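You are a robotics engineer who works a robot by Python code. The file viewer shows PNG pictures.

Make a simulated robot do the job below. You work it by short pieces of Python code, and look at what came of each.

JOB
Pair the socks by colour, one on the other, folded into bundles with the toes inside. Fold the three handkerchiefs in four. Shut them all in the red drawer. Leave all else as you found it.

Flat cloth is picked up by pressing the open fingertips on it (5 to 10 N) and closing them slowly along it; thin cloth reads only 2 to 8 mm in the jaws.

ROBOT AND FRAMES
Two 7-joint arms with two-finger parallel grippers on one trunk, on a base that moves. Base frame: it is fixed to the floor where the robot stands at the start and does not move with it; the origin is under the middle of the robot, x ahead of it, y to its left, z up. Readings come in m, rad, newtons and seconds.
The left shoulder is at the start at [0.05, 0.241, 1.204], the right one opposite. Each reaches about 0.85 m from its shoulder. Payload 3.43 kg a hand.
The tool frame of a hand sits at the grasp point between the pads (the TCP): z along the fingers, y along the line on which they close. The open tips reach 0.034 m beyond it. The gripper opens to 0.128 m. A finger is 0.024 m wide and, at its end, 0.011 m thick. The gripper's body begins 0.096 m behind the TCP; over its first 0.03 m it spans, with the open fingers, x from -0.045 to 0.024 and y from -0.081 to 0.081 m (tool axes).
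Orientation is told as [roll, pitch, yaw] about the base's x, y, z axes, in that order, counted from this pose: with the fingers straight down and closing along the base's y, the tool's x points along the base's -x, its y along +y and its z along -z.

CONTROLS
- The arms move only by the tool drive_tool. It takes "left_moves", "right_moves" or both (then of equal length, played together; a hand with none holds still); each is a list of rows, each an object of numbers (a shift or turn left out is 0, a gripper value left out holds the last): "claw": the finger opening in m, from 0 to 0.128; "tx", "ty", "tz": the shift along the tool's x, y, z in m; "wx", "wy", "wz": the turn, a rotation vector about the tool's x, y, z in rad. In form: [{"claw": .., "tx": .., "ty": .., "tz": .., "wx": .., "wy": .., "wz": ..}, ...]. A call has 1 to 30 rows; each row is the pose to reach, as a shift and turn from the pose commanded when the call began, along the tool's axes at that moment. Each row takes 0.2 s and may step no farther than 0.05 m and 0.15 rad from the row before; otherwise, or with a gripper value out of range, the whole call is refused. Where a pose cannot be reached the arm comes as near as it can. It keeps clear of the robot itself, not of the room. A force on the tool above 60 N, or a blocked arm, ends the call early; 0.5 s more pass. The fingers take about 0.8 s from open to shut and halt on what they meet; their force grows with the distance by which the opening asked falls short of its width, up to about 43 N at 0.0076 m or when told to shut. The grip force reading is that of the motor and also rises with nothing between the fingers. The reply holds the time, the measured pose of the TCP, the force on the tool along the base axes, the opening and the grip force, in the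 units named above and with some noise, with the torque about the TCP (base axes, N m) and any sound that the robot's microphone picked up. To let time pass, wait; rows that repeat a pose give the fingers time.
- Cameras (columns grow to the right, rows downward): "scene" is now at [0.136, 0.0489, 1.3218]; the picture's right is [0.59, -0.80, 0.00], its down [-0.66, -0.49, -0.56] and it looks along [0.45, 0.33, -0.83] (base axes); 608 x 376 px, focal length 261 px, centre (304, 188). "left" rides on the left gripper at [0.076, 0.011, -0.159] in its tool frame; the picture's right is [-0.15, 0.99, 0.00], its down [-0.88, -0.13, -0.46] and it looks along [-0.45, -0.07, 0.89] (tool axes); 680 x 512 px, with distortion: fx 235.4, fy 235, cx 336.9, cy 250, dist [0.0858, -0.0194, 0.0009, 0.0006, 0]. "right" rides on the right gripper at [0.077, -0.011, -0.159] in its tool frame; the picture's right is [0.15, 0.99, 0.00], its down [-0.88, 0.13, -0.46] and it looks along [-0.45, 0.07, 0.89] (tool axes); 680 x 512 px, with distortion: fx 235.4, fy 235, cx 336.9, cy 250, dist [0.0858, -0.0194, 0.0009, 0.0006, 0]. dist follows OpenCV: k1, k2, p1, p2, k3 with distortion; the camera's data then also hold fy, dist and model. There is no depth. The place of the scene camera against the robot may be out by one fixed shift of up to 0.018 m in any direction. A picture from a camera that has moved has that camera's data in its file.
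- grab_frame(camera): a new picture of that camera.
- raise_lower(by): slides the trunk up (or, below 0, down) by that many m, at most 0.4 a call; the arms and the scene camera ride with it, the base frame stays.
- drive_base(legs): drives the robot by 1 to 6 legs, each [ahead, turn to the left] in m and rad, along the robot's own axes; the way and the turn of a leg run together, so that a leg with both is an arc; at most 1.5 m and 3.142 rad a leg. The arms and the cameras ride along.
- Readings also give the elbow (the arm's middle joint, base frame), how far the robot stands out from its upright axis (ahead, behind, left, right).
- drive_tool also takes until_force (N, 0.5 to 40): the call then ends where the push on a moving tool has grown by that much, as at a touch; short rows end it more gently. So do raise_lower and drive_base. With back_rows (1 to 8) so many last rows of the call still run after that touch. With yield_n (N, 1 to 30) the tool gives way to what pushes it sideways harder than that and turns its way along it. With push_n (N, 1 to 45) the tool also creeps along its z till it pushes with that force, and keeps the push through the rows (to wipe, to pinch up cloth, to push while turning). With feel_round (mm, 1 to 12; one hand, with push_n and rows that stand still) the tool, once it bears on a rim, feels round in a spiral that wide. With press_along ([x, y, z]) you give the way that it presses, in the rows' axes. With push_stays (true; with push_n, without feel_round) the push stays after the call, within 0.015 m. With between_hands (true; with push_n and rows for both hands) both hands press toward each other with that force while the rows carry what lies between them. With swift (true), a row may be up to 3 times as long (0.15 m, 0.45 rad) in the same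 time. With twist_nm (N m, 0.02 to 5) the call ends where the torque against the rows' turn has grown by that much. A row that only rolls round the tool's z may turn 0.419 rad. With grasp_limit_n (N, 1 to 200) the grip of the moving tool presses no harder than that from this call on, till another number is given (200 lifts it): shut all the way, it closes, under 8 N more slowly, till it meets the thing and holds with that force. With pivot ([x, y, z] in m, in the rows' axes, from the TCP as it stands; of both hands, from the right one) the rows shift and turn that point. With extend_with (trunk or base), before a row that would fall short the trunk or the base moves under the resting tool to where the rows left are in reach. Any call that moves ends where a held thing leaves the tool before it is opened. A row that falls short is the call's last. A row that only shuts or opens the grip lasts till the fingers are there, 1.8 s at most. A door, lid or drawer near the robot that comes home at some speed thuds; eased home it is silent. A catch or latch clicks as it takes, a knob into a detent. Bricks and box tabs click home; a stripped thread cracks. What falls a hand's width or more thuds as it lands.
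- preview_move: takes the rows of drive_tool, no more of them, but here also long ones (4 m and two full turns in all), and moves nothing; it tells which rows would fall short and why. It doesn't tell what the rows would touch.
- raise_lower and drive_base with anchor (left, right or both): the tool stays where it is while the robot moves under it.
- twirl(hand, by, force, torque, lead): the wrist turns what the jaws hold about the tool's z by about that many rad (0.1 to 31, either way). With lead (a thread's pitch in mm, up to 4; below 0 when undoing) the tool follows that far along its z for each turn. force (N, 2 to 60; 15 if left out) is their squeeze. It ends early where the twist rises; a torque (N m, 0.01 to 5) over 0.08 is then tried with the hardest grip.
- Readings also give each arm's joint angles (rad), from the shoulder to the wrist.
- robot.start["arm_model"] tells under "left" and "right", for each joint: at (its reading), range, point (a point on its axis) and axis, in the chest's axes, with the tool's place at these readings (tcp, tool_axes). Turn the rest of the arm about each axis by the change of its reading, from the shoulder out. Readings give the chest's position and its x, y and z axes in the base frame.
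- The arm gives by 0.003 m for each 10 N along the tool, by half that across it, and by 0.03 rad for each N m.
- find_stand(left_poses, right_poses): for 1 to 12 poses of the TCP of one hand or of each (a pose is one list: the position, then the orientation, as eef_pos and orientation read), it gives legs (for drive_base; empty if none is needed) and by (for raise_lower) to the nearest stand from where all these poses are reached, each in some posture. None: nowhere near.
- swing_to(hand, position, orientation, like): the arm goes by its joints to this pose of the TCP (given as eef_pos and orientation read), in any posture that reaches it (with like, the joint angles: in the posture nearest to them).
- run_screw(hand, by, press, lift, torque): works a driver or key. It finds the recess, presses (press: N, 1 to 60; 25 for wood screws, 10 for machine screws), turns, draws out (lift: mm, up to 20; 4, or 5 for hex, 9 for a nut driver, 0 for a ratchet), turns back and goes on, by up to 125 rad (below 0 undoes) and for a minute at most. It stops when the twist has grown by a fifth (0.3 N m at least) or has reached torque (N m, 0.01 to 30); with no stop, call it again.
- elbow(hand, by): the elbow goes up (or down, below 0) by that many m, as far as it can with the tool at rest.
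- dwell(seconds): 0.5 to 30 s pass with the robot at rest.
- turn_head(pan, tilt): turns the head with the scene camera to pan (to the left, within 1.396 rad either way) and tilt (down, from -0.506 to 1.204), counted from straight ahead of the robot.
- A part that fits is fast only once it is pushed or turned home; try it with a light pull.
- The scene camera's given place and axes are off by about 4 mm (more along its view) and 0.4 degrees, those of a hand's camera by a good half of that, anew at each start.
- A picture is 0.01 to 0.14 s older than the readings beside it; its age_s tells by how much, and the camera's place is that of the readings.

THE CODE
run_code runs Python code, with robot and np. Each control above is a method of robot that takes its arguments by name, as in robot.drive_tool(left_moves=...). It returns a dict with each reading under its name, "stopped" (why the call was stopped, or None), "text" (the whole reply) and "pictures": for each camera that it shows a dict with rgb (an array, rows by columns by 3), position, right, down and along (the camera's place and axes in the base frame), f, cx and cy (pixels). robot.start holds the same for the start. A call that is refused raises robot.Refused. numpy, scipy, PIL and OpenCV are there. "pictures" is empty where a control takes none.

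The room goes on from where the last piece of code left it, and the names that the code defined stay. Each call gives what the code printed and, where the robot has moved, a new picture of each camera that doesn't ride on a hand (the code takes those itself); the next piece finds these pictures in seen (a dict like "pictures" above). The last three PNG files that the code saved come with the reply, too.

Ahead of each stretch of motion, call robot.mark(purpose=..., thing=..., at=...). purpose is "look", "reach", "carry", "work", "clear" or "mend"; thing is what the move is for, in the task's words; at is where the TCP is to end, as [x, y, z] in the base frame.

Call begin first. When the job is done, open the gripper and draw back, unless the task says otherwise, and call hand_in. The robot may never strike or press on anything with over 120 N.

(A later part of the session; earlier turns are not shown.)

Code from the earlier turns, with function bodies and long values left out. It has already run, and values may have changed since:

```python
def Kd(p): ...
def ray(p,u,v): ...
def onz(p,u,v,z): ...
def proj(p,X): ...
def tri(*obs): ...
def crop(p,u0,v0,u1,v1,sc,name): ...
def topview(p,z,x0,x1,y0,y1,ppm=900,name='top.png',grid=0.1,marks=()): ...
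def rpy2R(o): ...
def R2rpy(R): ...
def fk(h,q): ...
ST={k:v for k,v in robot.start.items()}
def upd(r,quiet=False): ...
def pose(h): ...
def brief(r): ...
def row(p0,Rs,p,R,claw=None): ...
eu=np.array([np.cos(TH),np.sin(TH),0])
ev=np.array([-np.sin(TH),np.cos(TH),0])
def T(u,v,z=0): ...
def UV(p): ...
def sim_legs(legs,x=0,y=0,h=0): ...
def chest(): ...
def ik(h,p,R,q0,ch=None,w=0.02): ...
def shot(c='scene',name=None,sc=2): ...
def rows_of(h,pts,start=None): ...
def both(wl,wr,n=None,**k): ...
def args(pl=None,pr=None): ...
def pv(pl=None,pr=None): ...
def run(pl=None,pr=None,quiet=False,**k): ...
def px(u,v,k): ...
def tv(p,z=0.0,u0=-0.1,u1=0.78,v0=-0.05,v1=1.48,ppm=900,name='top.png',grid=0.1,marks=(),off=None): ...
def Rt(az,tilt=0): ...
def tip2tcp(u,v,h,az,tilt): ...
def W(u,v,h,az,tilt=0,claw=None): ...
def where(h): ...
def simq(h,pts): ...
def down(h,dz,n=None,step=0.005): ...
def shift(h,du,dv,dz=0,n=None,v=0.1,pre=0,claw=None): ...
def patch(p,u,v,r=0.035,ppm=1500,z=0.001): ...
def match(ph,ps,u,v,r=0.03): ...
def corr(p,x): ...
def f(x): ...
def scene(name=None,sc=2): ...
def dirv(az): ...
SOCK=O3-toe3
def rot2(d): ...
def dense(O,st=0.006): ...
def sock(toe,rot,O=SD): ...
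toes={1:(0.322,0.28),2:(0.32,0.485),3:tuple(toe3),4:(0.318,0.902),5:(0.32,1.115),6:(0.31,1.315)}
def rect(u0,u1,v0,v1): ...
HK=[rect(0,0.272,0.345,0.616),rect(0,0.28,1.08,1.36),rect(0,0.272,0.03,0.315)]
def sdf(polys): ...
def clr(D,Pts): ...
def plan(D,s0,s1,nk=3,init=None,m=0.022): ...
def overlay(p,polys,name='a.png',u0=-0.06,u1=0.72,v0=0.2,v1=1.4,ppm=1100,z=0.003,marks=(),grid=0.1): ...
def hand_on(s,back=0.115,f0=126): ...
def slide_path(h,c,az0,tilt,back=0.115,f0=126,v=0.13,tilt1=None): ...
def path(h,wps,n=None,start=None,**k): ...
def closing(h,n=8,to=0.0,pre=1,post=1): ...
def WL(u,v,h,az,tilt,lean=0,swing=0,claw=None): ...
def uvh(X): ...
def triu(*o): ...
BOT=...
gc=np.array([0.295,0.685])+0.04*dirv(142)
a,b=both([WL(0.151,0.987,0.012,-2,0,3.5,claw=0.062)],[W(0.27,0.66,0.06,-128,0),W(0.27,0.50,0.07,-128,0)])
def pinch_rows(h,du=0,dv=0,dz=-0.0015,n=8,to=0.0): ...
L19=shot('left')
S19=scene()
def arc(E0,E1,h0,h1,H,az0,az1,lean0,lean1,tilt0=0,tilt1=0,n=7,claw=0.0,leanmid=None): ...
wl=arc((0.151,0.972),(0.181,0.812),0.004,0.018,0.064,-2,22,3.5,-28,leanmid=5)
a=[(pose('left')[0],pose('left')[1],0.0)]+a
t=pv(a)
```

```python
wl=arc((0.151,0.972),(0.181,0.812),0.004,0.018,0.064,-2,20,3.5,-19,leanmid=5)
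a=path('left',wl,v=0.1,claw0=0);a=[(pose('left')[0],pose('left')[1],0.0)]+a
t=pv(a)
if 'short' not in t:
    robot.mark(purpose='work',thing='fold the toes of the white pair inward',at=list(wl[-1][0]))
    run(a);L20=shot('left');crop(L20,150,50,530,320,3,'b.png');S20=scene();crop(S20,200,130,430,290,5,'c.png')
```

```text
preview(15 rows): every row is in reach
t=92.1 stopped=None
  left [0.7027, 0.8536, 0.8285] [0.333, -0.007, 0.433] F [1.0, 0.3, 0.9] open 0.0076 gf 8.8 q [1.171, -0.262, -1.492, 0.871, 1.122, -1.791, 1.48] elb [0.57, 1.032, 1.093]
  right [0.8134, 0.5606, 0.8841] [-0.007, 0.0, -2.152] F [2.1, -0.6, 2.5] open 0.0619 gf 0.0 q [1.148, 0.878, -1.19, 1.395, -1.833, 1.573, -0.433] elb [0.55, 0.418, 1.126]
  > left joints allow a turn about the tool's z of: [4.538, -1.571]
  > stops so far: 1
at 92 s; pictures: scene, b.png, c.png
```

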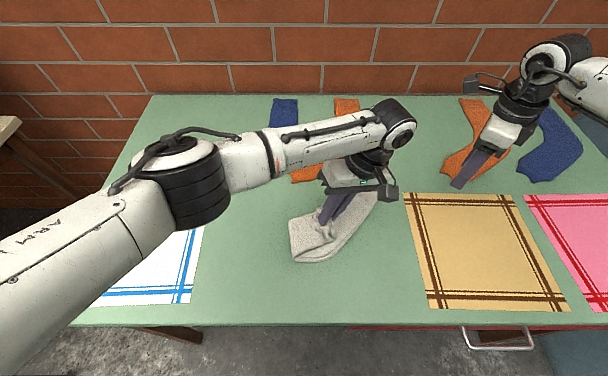

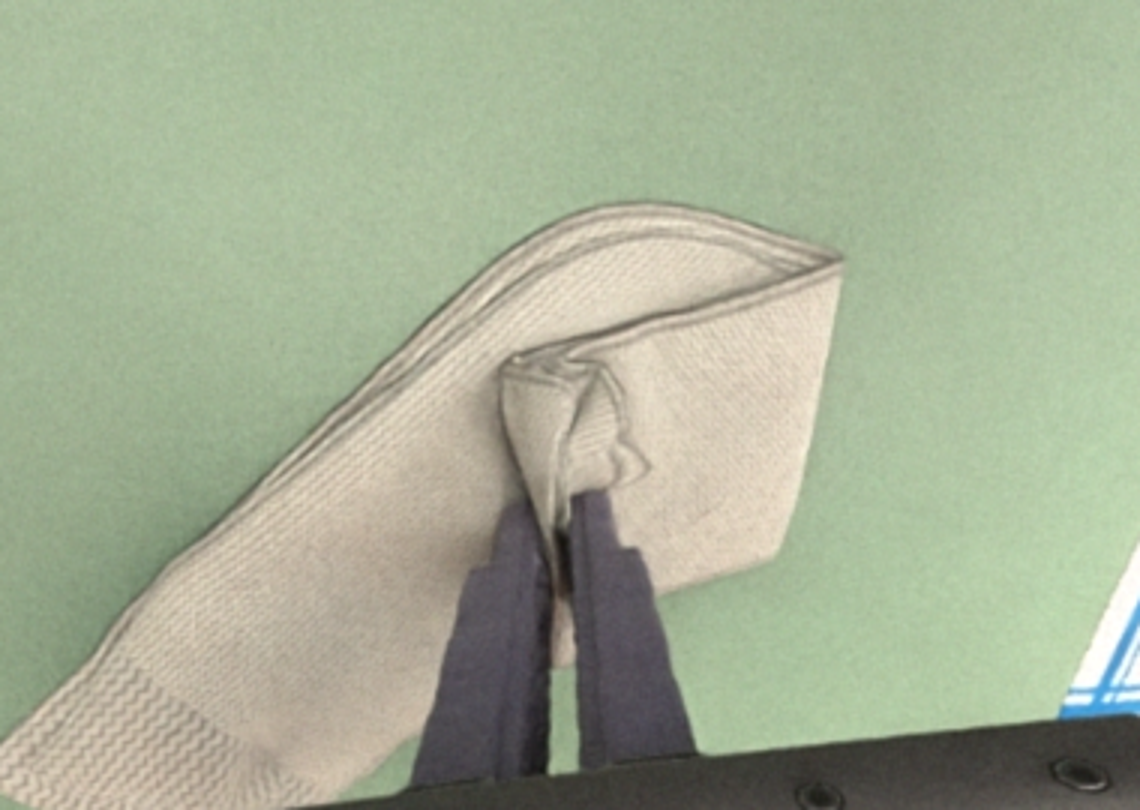

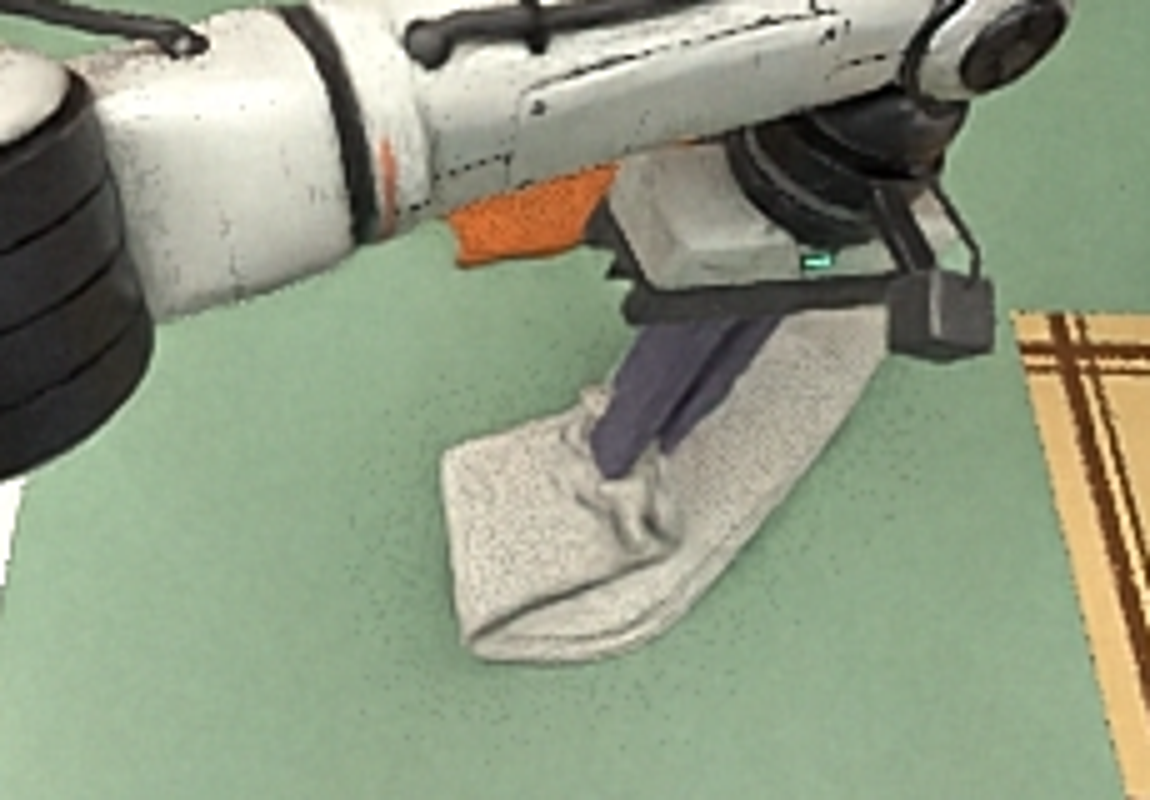

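```python
robot.mark(purpose='clear',thing='toes of the white pair',at=list(W(0.25,1.1,0.07,30,10)[0]))
a=path('left',[WL(0.182,0.810,0.020,20,0,-19,claw=0.03)],n=4,ease=False)
a+=path('left',[WL(0.186,0.805,0.065,20,0,-15),WL(0.22,0.95,0.09,25,5,-5),WL(0.26,1.12,0.08,30,12,0,claw=0.06)],start=a[-1][:2],claw0=0.03,v=0.18)
gc=np.array([0.292,0.695])+0.04*dirv(140)
n0=9
b=[(*pose('right'),None)]*n0+path('right',[W(0.268,0.60,0.06,-130,0),W(*gc,0.03,-130,0,0.06)],n=len(a)-n0)
while len(a)<len(b): a.append(a[-1])
t=pv(a,b)
if 'short' not in t:
    run(a,b);S21=scene();R21=shot('right','c.png',1.5)
    overlay(S21,[BOT],name='a.png',u0=0,u1=0.4,v0=0.55,v1=1.15,ppm=2000,grid=0.05,z=0.008)
    overlay(R21,[BOT],name='b.png',u0=0.05,u1=0.4,v0=0.6,v1=1.0,ppm=2500,grid=0.05,z=0.005,marks=[where('right')])
```

```text
preview(17 rows): every row is in reach
t=96.0 stopped=None
  left [0.7531, 1.18, 0.8936] [-0.004, -0.204, 0.609] F [0.7, 0.8, 0.1] open 0.0583 gf 0.1 q [1.206, 0.836, -1.33, 1.695, 1.129, -1.518, 1.353] elb [0.479, 1.341, 1.131]
  right [0.7859, 0.7804, 0.8439] [0.002, -0.002, -2.185] F [1.7, -1.3, 2.2] open 0.059 gf 0.1 q [1.129, 0.428, -1.295, 1.389, -1.979, 1.576, 0.038] elb [0.607, 0.539, 1.086]
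  > left joints allow a turn about the tool's z of: [4.363, -1.745]
  > right joints allow a turn about the tool's z of: [3.316, -2.967]
  > stops so far: 1
at 96 s; pictures: scene, c.png, a.png, b.png
```

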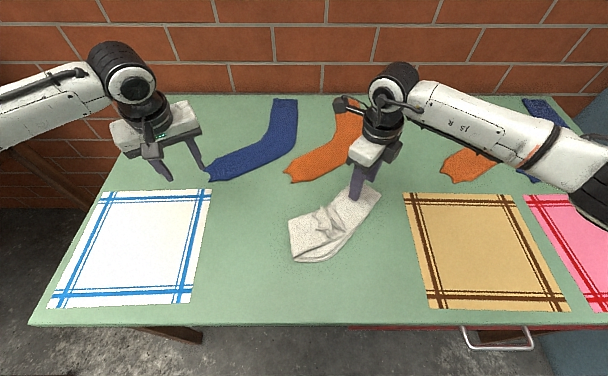

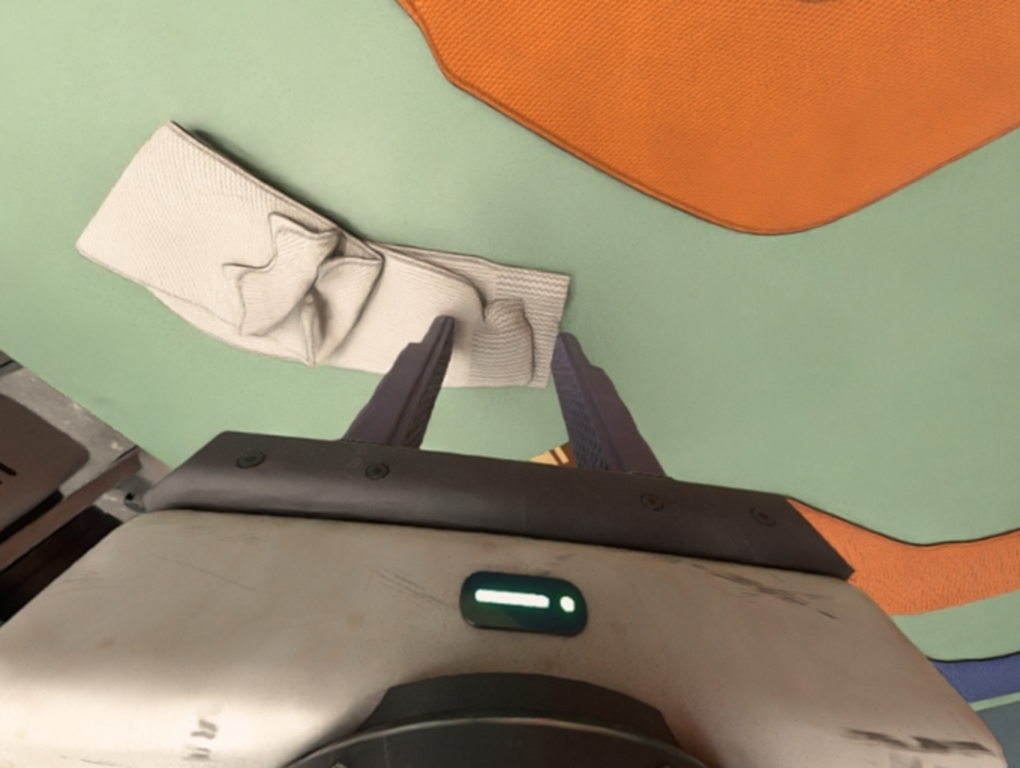

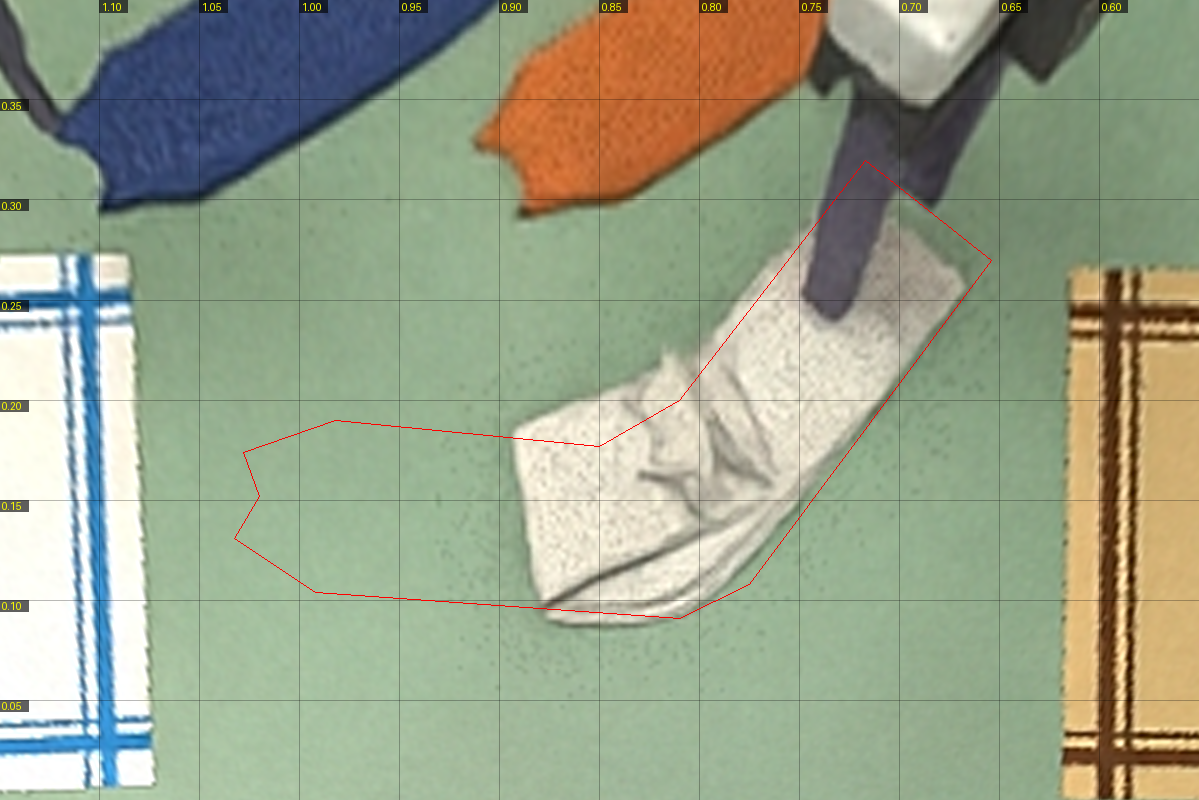

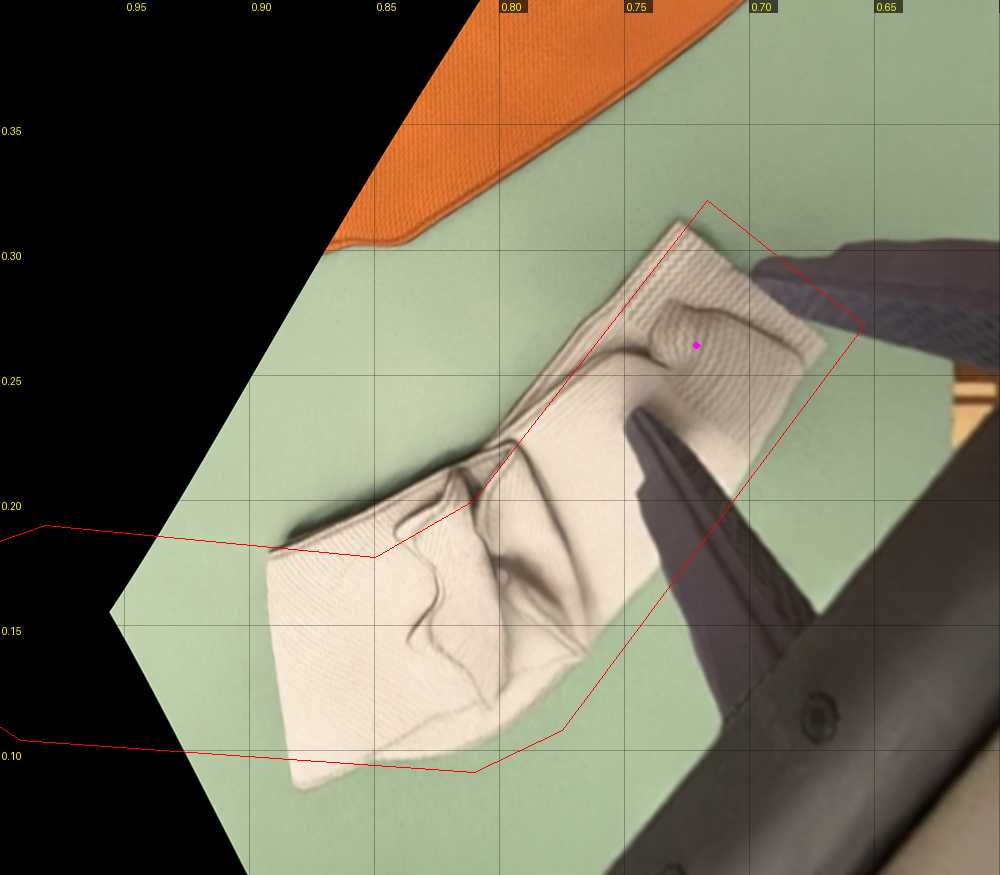

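```python
gc=np.array([0.284,0.697])+0.026*dirv(140)
robot.mark(purpose='reach',thing='both cuffs of the white pair',at=list(WL(*gc,0.004,-130,0,3)[0]))
run(None,path('right',[WL(*gc,0.012,-130,0,3,claw=0.042)],n=4),quiet=True)
run(None,down('right',0.014,n=4),until_force=6);print(where('right'))
d=0.014*dirv(140)
run(None,pinch_rows('right',d[0],d[1],dz=-0.002,n=7));print(where('right'))
R22=shot('right');crop(R22,180,100,480,300,4,'b.png');S22=scene();crop(S22,240,130,430,290,5,'c.png')
```

```text
t=99.2 stopped=stopped in row 4 (right hand): the force on the tool changed by as much as was asked; the commanded pose now lies on the row's line, as far along as the tool got
  left [0.7528, 1.1798, 0.8936] [-0.002, -0.204, 0.609] F [0.3, 0.8, 0.3] open 0.0583 gf 0.1 q [1.206, 0.834, -1.33, 1.695, 1.129, -1.52, 1.354] elb [0.479, 1.341, 1.131]
  right [0.7904, 0.772, 0.818] [-0.052, 0.002, -2.183] F [1.7, -3.0, 4.7] open 0.041 gf 0.2 q [1.094, 0.426, -1.29, 1.299, -1.951, 1.52, -0.049] elb [0.603, 0.539, 1.077]
  > right joints allow a turn about the tool's z of: [3.491, -2.967]
  > stops so far: 1
  > stopped in row 4 (right hand): the force on the tool changed by as much as was asked; the commanded pose now lies on the row's line, as far along as the tool got
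[0.2639 0.7135 0.004 ]
t=101.4 stopped=None
  left [0.753, 1.1798, 0.8937] [-0.002, -0.204, 0.609] F [0.4, 0.7, 0.3] open 0.0583 gf 0.0 q [1.206, 0.834, -1.33, 1.695, 1.129, -1.52, 1.354] elb [0.479, 1.341, 1.131]
  right [0.7797, 0.7795, 0.8179] [-0.058, 0.005, -2.184] F [5.9, 0.6, 7.1] open 0.0072 gf 10.3 q [1.084, 0.429, -1.293, 1.34, -1.955, 1.524, -0.012] elb [0.601, 0.538, 1.075]
  > right joints allow a turn about the tool's z of: [3.491, -2.967]
  > stops so far: 1
[0.2536 0.7218 0.004 ]
at 101 s; pictures: scene, b.png, c.png
```

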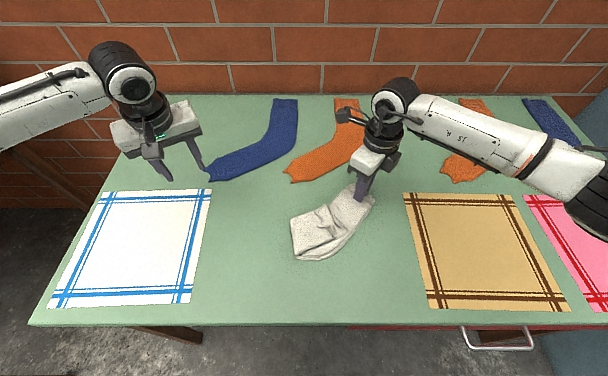

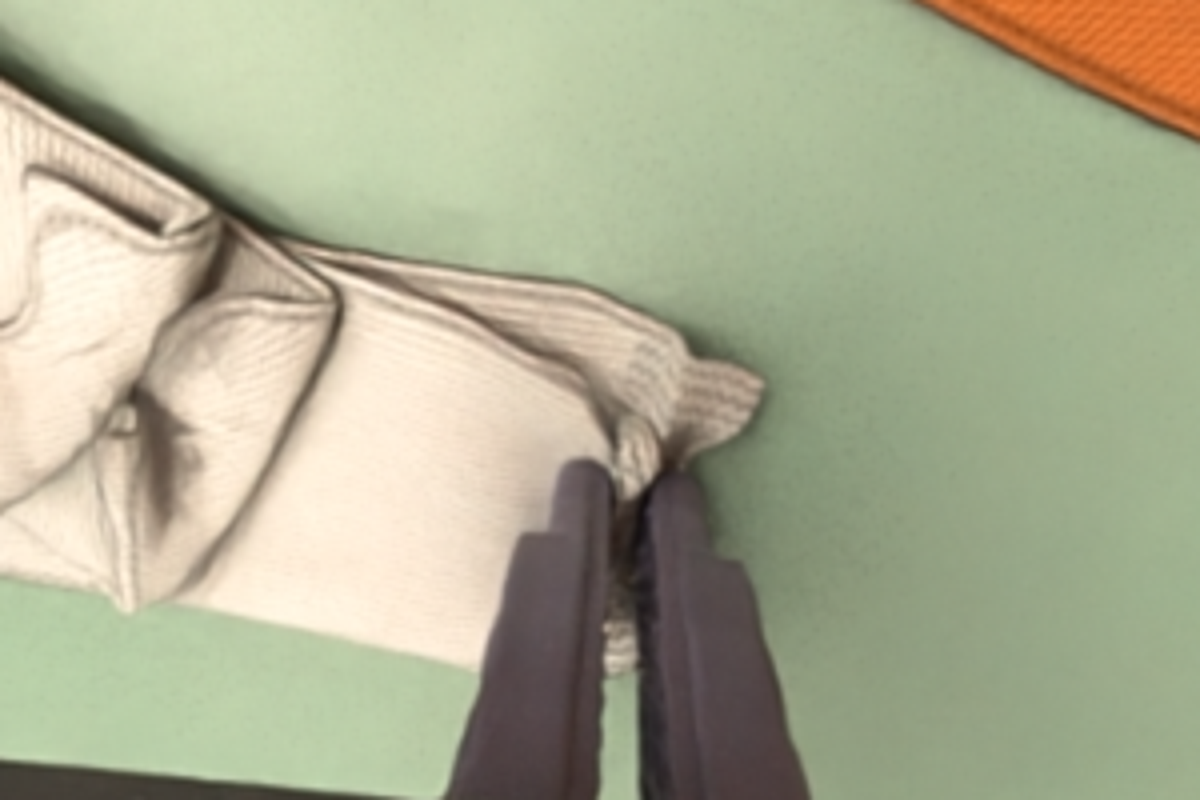

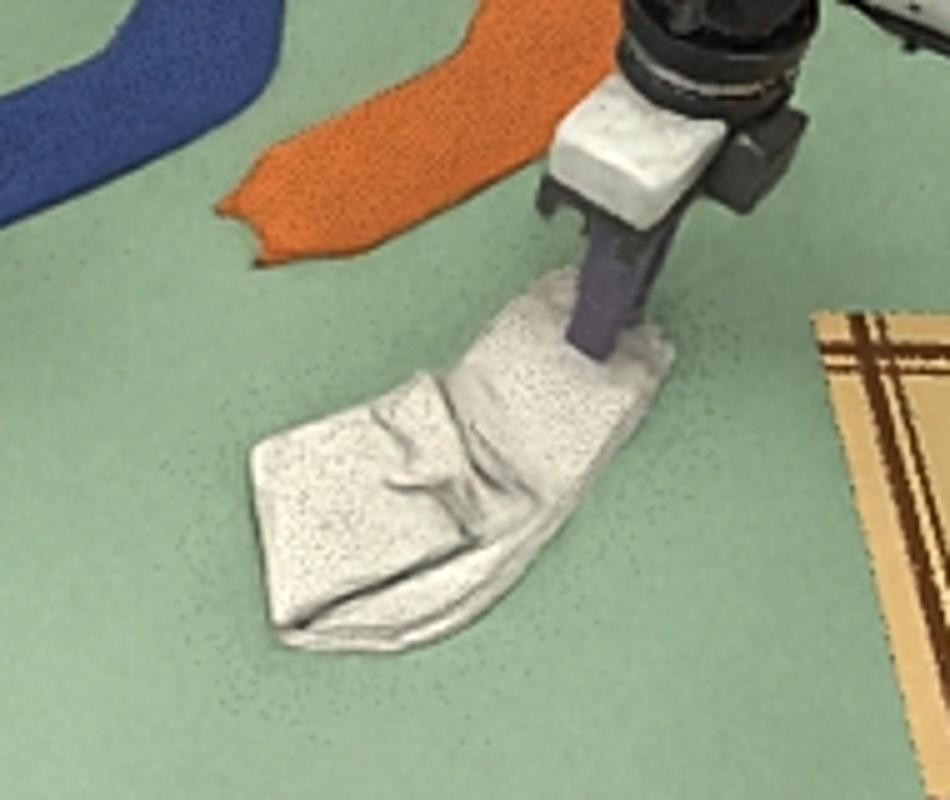

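```python
wr=arc((0.2536,0.722),(0.152,0.864),0.004,0.026,0.07,-130,-155,3,-22,leanmid=5)
b=[(*pose('right'),0.0)]+path('right',wr,v=0.1,claw0=0)
t=pv(None,b)
if 'short' not in t:
    robot.mark(purpose='work',thing='fold the cuffs of the white pair over the toes',at=list(wr[-1][0]))
    run(None,b);R23=shot('right');crop(R23,150,50,530,320,3,'b.png');S23=scene();crop(S23,240,130,430,290,5,'c.png')
    overlay(R23,[BOT],name='a.png',u0=0.05,u1=0.3,v0=0.68,v1=1.0,ppm=3000,grid=0.05,z=0.015,marks=[where('right')])
```

```text
preview(16 rows): every row is in reach
t=105.0 stopped=None
  left [0.7531, 1.1798, 0.8936] [-0.002, -0.204, 0.609] F [0.3, 0.6, 0.1] open 0.0583 gf 0.1 q [1.208, 0.834, -1.33, 1.695, 1.129, -1.52, 1.354] elb [0.479, 1.341, 1.131]
  right [0.658, 0.9258, 0.8351] [0.387, 0.002, -2.627] F [1.7, -2.5, 2.7] open 0.0068 gf 7.9 q [1.234, -0.113, -1.7, 1.391, -2.056, 1.778, 1.121] elb [0.615, 0.706, 1.102]
  > right joints allow a turn about the tool's z of: [2.094, -4.189]
  > stops so far: 1
at 105 s; pictures: scene, b.png, c.png, a.png
```

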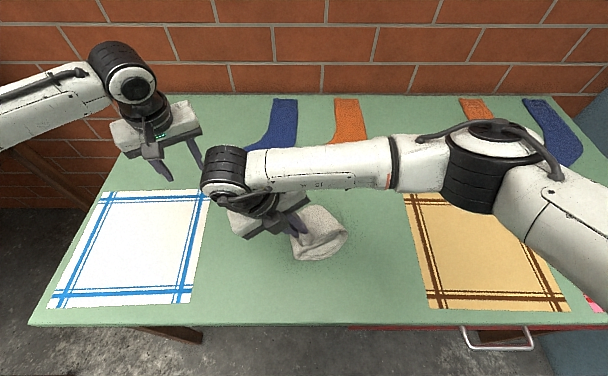

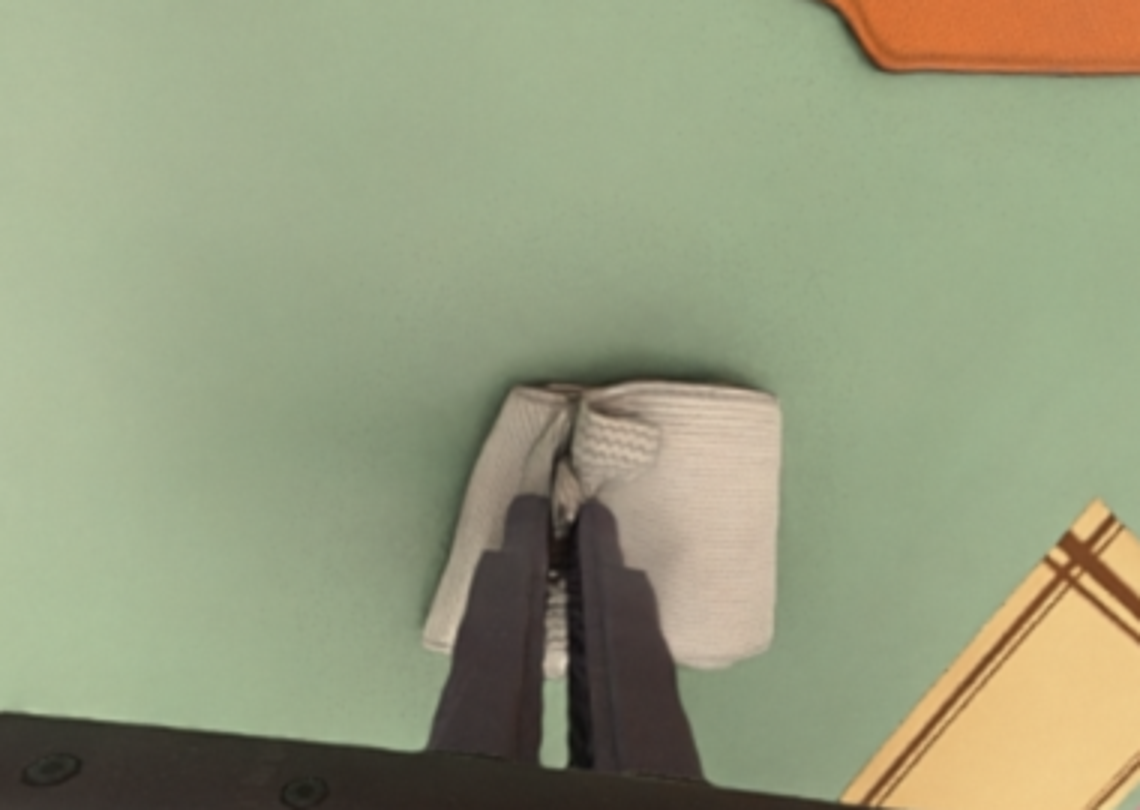

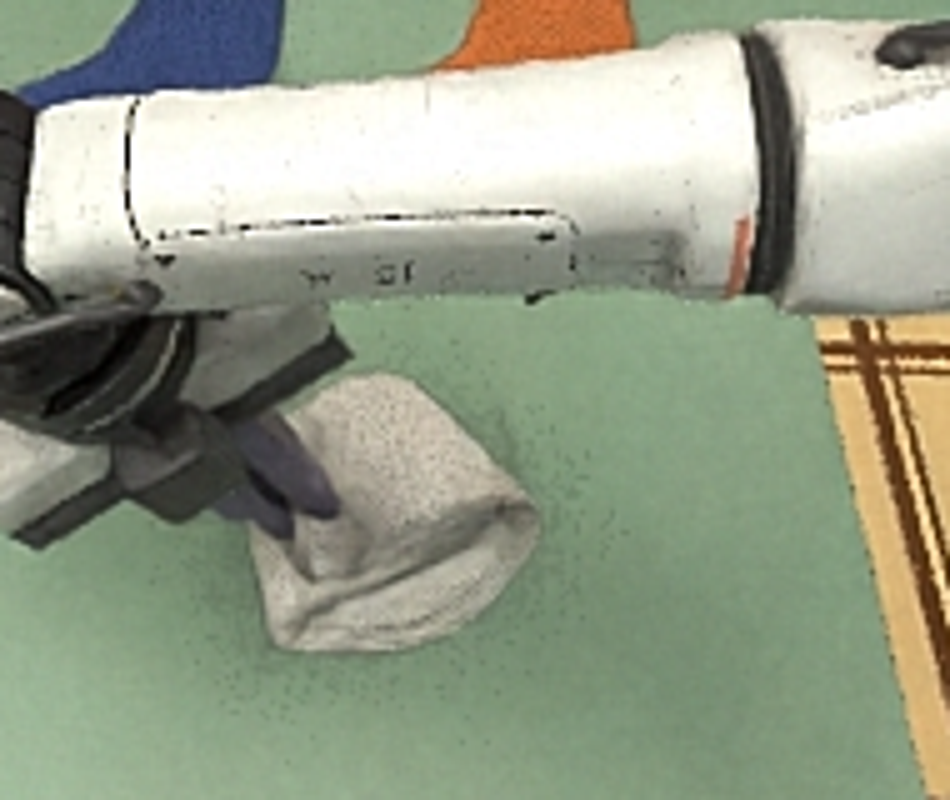

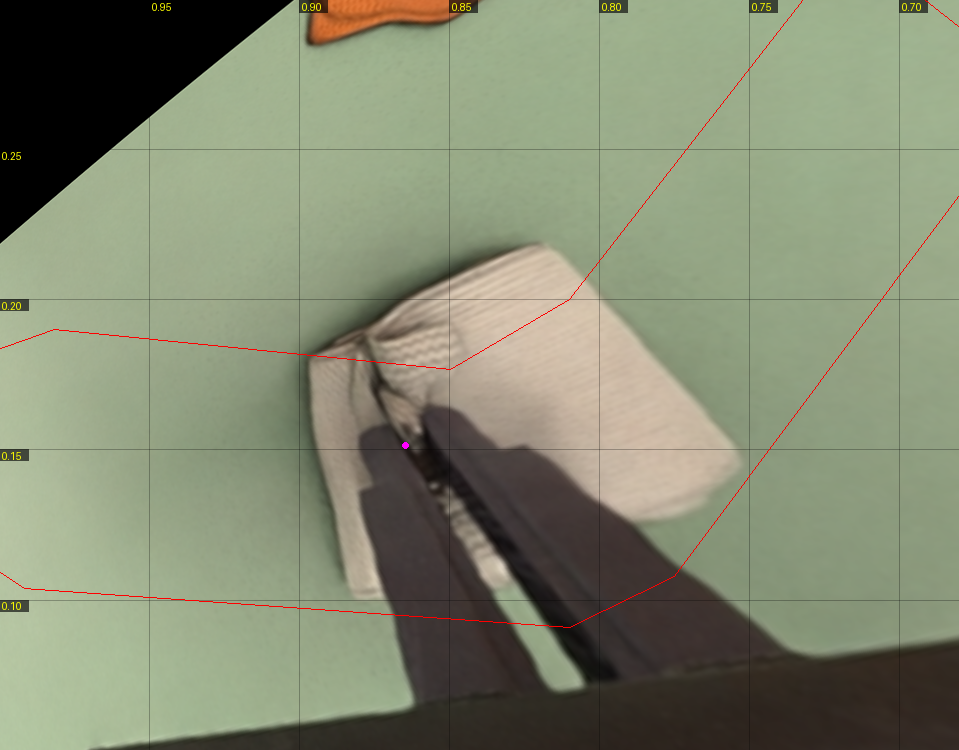

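```python
b=path('right',[WL(0.150,0.868,0.017,-155,0,-22)],n=3)
b+=path('right',[WL(0.149,0.870,0.019,-155,0,-22,claw=0.028)],n=4,ease=False,start=b[-1][:2])
b+=path('right',[WL(0.146,0.875,0.045,-155,0,-14),WL(0.157,0.833,0.05,-155,0,0,claw=0.05)],start=b[-1][:2],claw0=0.028,v=0.12)
run(None,b);R24=shot('right');crop(R24,150,50,530,320,3,'b.png');S24=scene();crop(S24,240,130,430,290,5,'c.png')
overlay(R24,[],name='a.png',u0=0.05,u1=0.3,v0=0.68,v1=1.0,ppm=3000,grid=0.05,z=0.015,marks=[where('right')])
```

```text
t=108.7 stopped=None
  left [0.7531, 1.1798, 0.8936] [-0.002, -0.204, 0.609] F [0.2, 0.7, 0.1] open 0.0583 gf 0.0 q [1.206, 0.836, -1.33, 1.695, 1.129, -1.52, 1.354] elb [0.479, 1.341, 1.131]
  right [0.6721, 0.8829, 0.8637] [0.002, 0.0, -2.621] F [2.0, -1.1, 2.2] open 0.0508 gf 0.0 q [1.213, 0.276, -1.487, 1.676, -1.915, 1.59, 0.951] elb [0.623, 0.586, 1.101]
  > right joints allow a turn about the tool's z of: [2.269, -4.014]
  > stops so far: 1
at 109 s; pictures: scene, b.png, c.png, a.png
```

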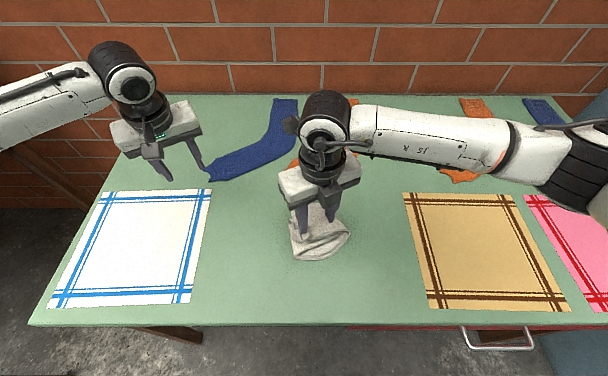

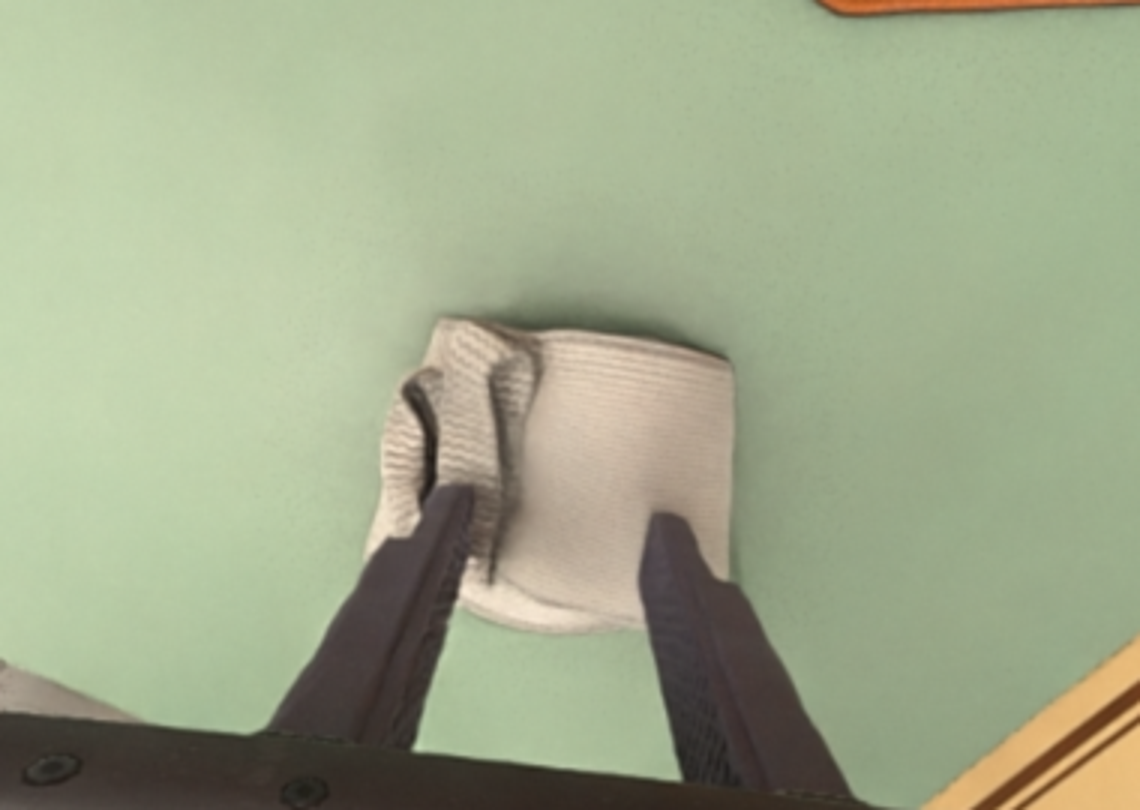

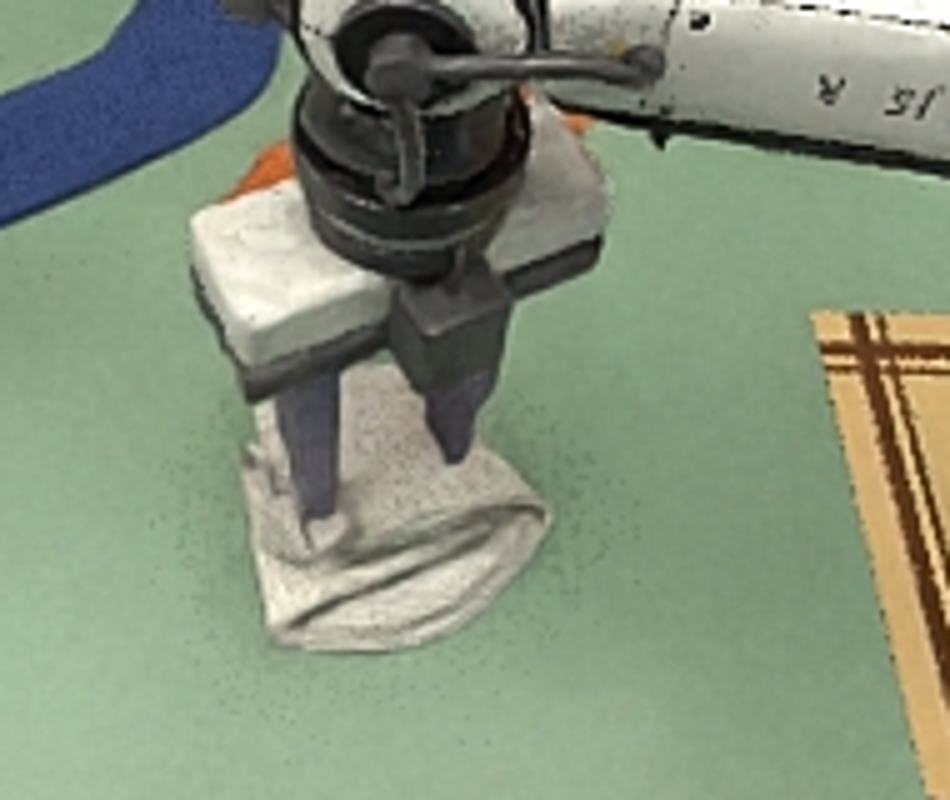

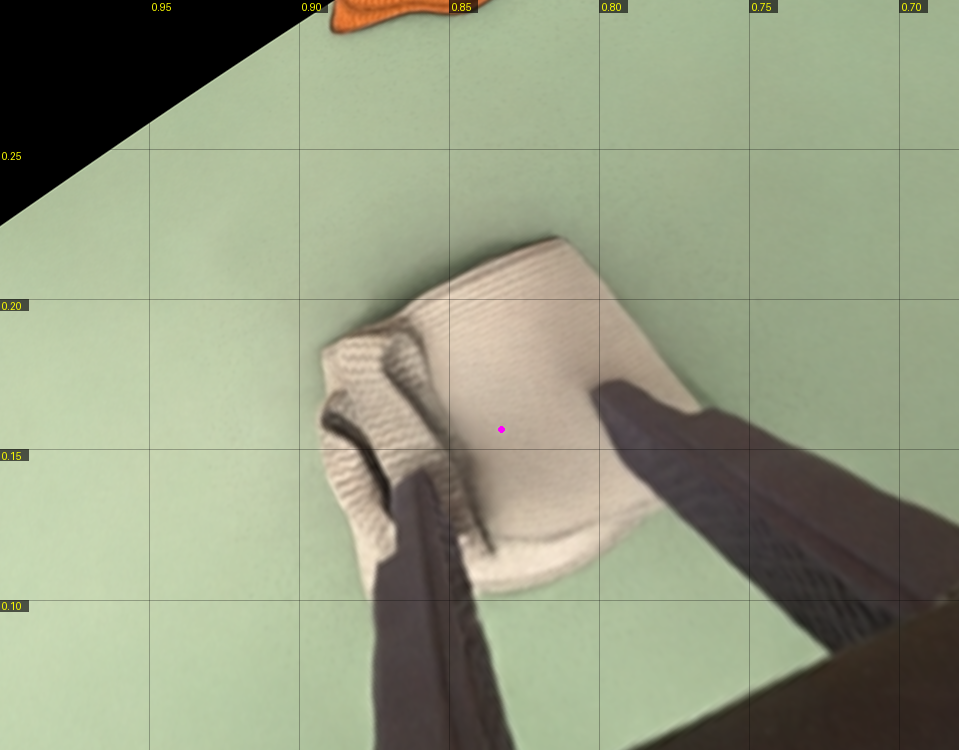

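```python
robot.mark(purpose='carry',thing='white sock bundle, aside at the front edge',at=list(W(0.042,0.697,0.012,-178)[0]))
run(None,path('right',[W(0.157,0.833,0.028,-155)],n=3),quiet=True)
run(None,down('right',0.024,n=6),until_force=6);hh=where('right')[2];print(where('right'))
b=path('right',[W(0.042,0.697,hh-0.0005,-178)],v=0.11)
t=pv(None,b)
if 'short' not in t:
    run(None,b);R25=shot('right');crop(R25,150,50,530,320,3,'b.png');S25=scene();tv(S25,name='a.png')
```

```text
t=111.7 stopped=stopped in row 5 (right hand): the force on the tool changed by as much as was asked; the commanded pose now lies on the row's line, as far along as the tool got
  left [0.7528, 1.1797, 0.8937] [-0.002, -0.204, 0.609] F [0.0, 0.9, 0.1] open 0.0583 gf 0.1 q [1.206, 0.834, -1.33, 1.695, 1.129, -1.52, 1.354] elb [0.479, 1.341, 1.131]
  right [0.6723, 0.8839, 0.8321] [0.004, 0.0, -2.621] F [0.0, -0.3, 4.9] open 0.0497 gf 0.0 q [1.168, 0.265, -1.525, 1.628, -1.963, 1.536, 0.932] elb [0.619, 0.59, 1.087]
  > right joints allow a turn about the tool's z of: [2.443, -4.014]
  > stops so far: 1
  > stopped in row 5 (right hand): the force on the tool changed by as much as was asked; the commanded pose now lies on the row's line, as far along as the tool got
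[0.157  0.8336 0.0181]
preview(11 rows): every row is in reach
t=114.1 stopped=None
  left [0.753, 1.18, 0.8936] [-0.002, -0.204, 0.609] F [-0.1, 0.9, 0.0] open 0.0583 gf 0.0 q [1.206, 0.836, -1.33, 1.695, 1.129, -1.52, 1.354] elb [0.479, 1.341, 1.131]
  right [0.57, 0.7387, 0.8321] [-0.007, -0.004, -3.018] F [2.9, 3.5, 8.5] open 0.0497 gf 0.2 q [1.014, 0.794, -1.52, 2.262, -2.087, 1.543, 1.431] elb [0.549, 0.437, 1.084]
  > right joints allow a turn about the tool's z of: [1.92, -4.712]
  > stops so far: 1
at 114 s; pictures: scene, b.png, a.png
```

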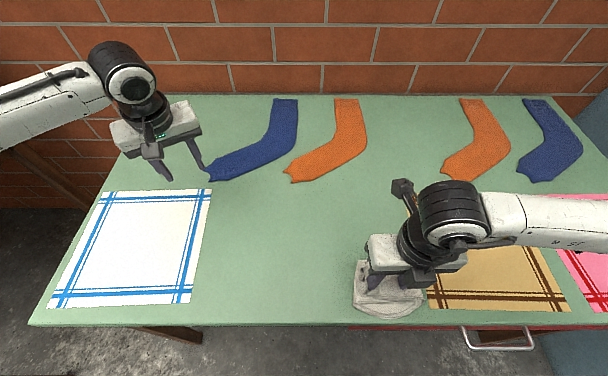

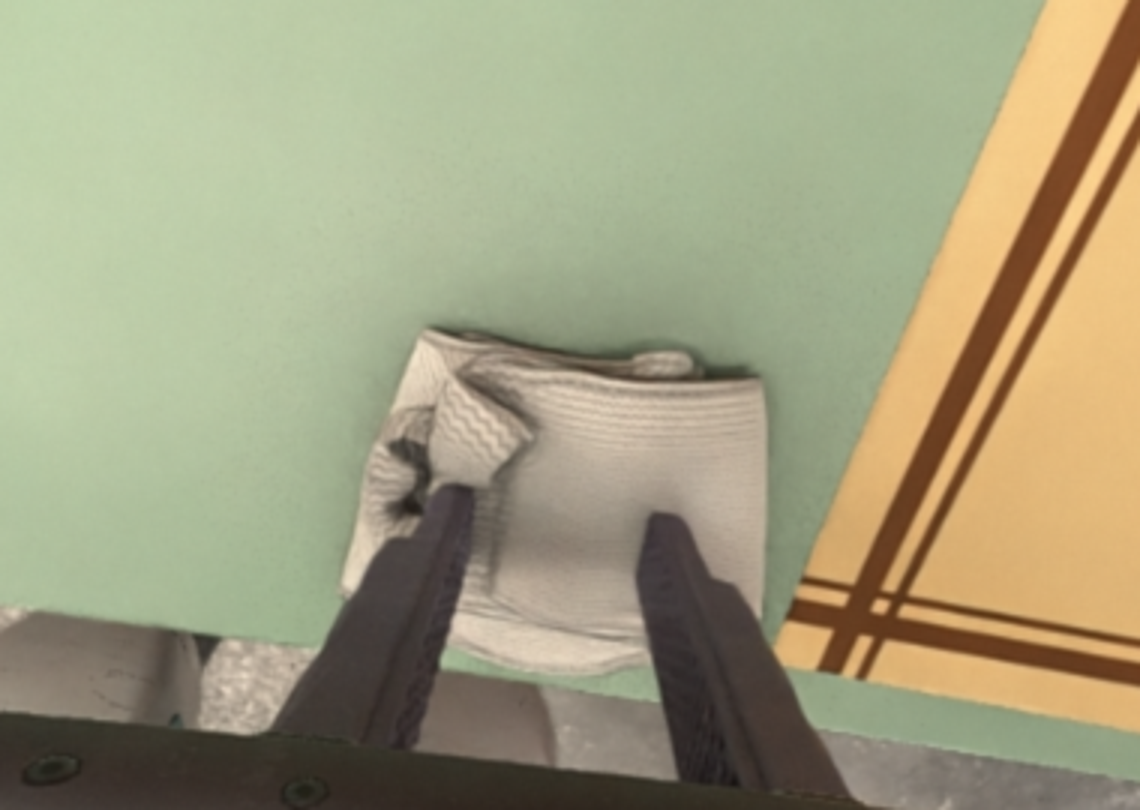

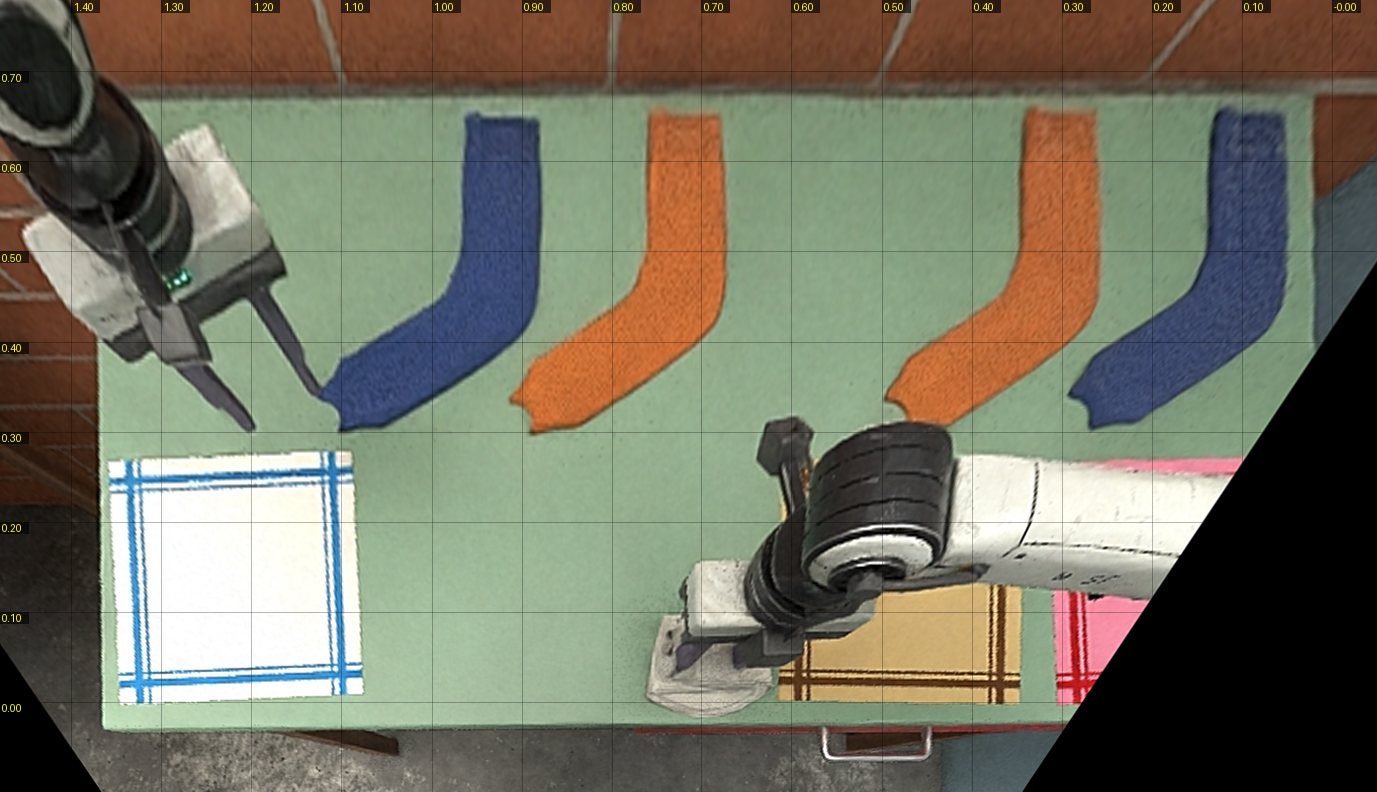

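```python
BUN=[rect(-0.015,0.1,0.628,0.765)]
toes[2]=(0.319,0.487)
D=sdf([sock(toes[i],0,SOCK) for i in(1,4,5)]+HK+BUN)
c2=plan(D,[*toes[2],0],[0.163,1.03,-38],nk=4,init=[[0.32,0.64,0],[0.28,0.77,-3],[0.23,0.88,-18],[0.19,0.97,-28]])
print(c2[::4].round(3))
g=hand_on(c2[0],0.085);print(g)
wr=[W(0.045,0.695,0.05,-178),W(0.22,0.53,0.07,-168,-10,0.08),W(*g,0.04,-162,-18),W(*g,0.012,-162,-18)]
b=path('right',wr,v=0.2)
test=b[::2]+[W(*hand_on(s,0.085),0.002,-162+s[2],-18+18*i/7) for i,s in enumerate(c2[::4])]
t=pv(None,test)
overlay(S25,[sock(s[:2],s[2],SOCK) for s in c2[[0,6,12,18,24,29]]])
```

```text
clear [0.022, 0.023, 0.022, 0.021, 0.021, 0.031, 0.025, 0.019, 0.011, 0.017, 0.023, 0.023, 0.023, 0.022, 0.021]
[[  0.319   0.487   0.   ]
 [  0.314   0.593   3.838]
 [  0.297   0.69    3.289]
 [  0.263   0.779  -1.394]
 [  0.232   0.861 -12.9  ]
 [  0.208   0.923 -23.982]
 [  0.187   0.974 -32.305]
 [  0.168   1.02  -37.276]]
[0.36896175 0.41823356]
preview(16 rows): every row is in reach
at 114 s; pictures: scene, a.png
```

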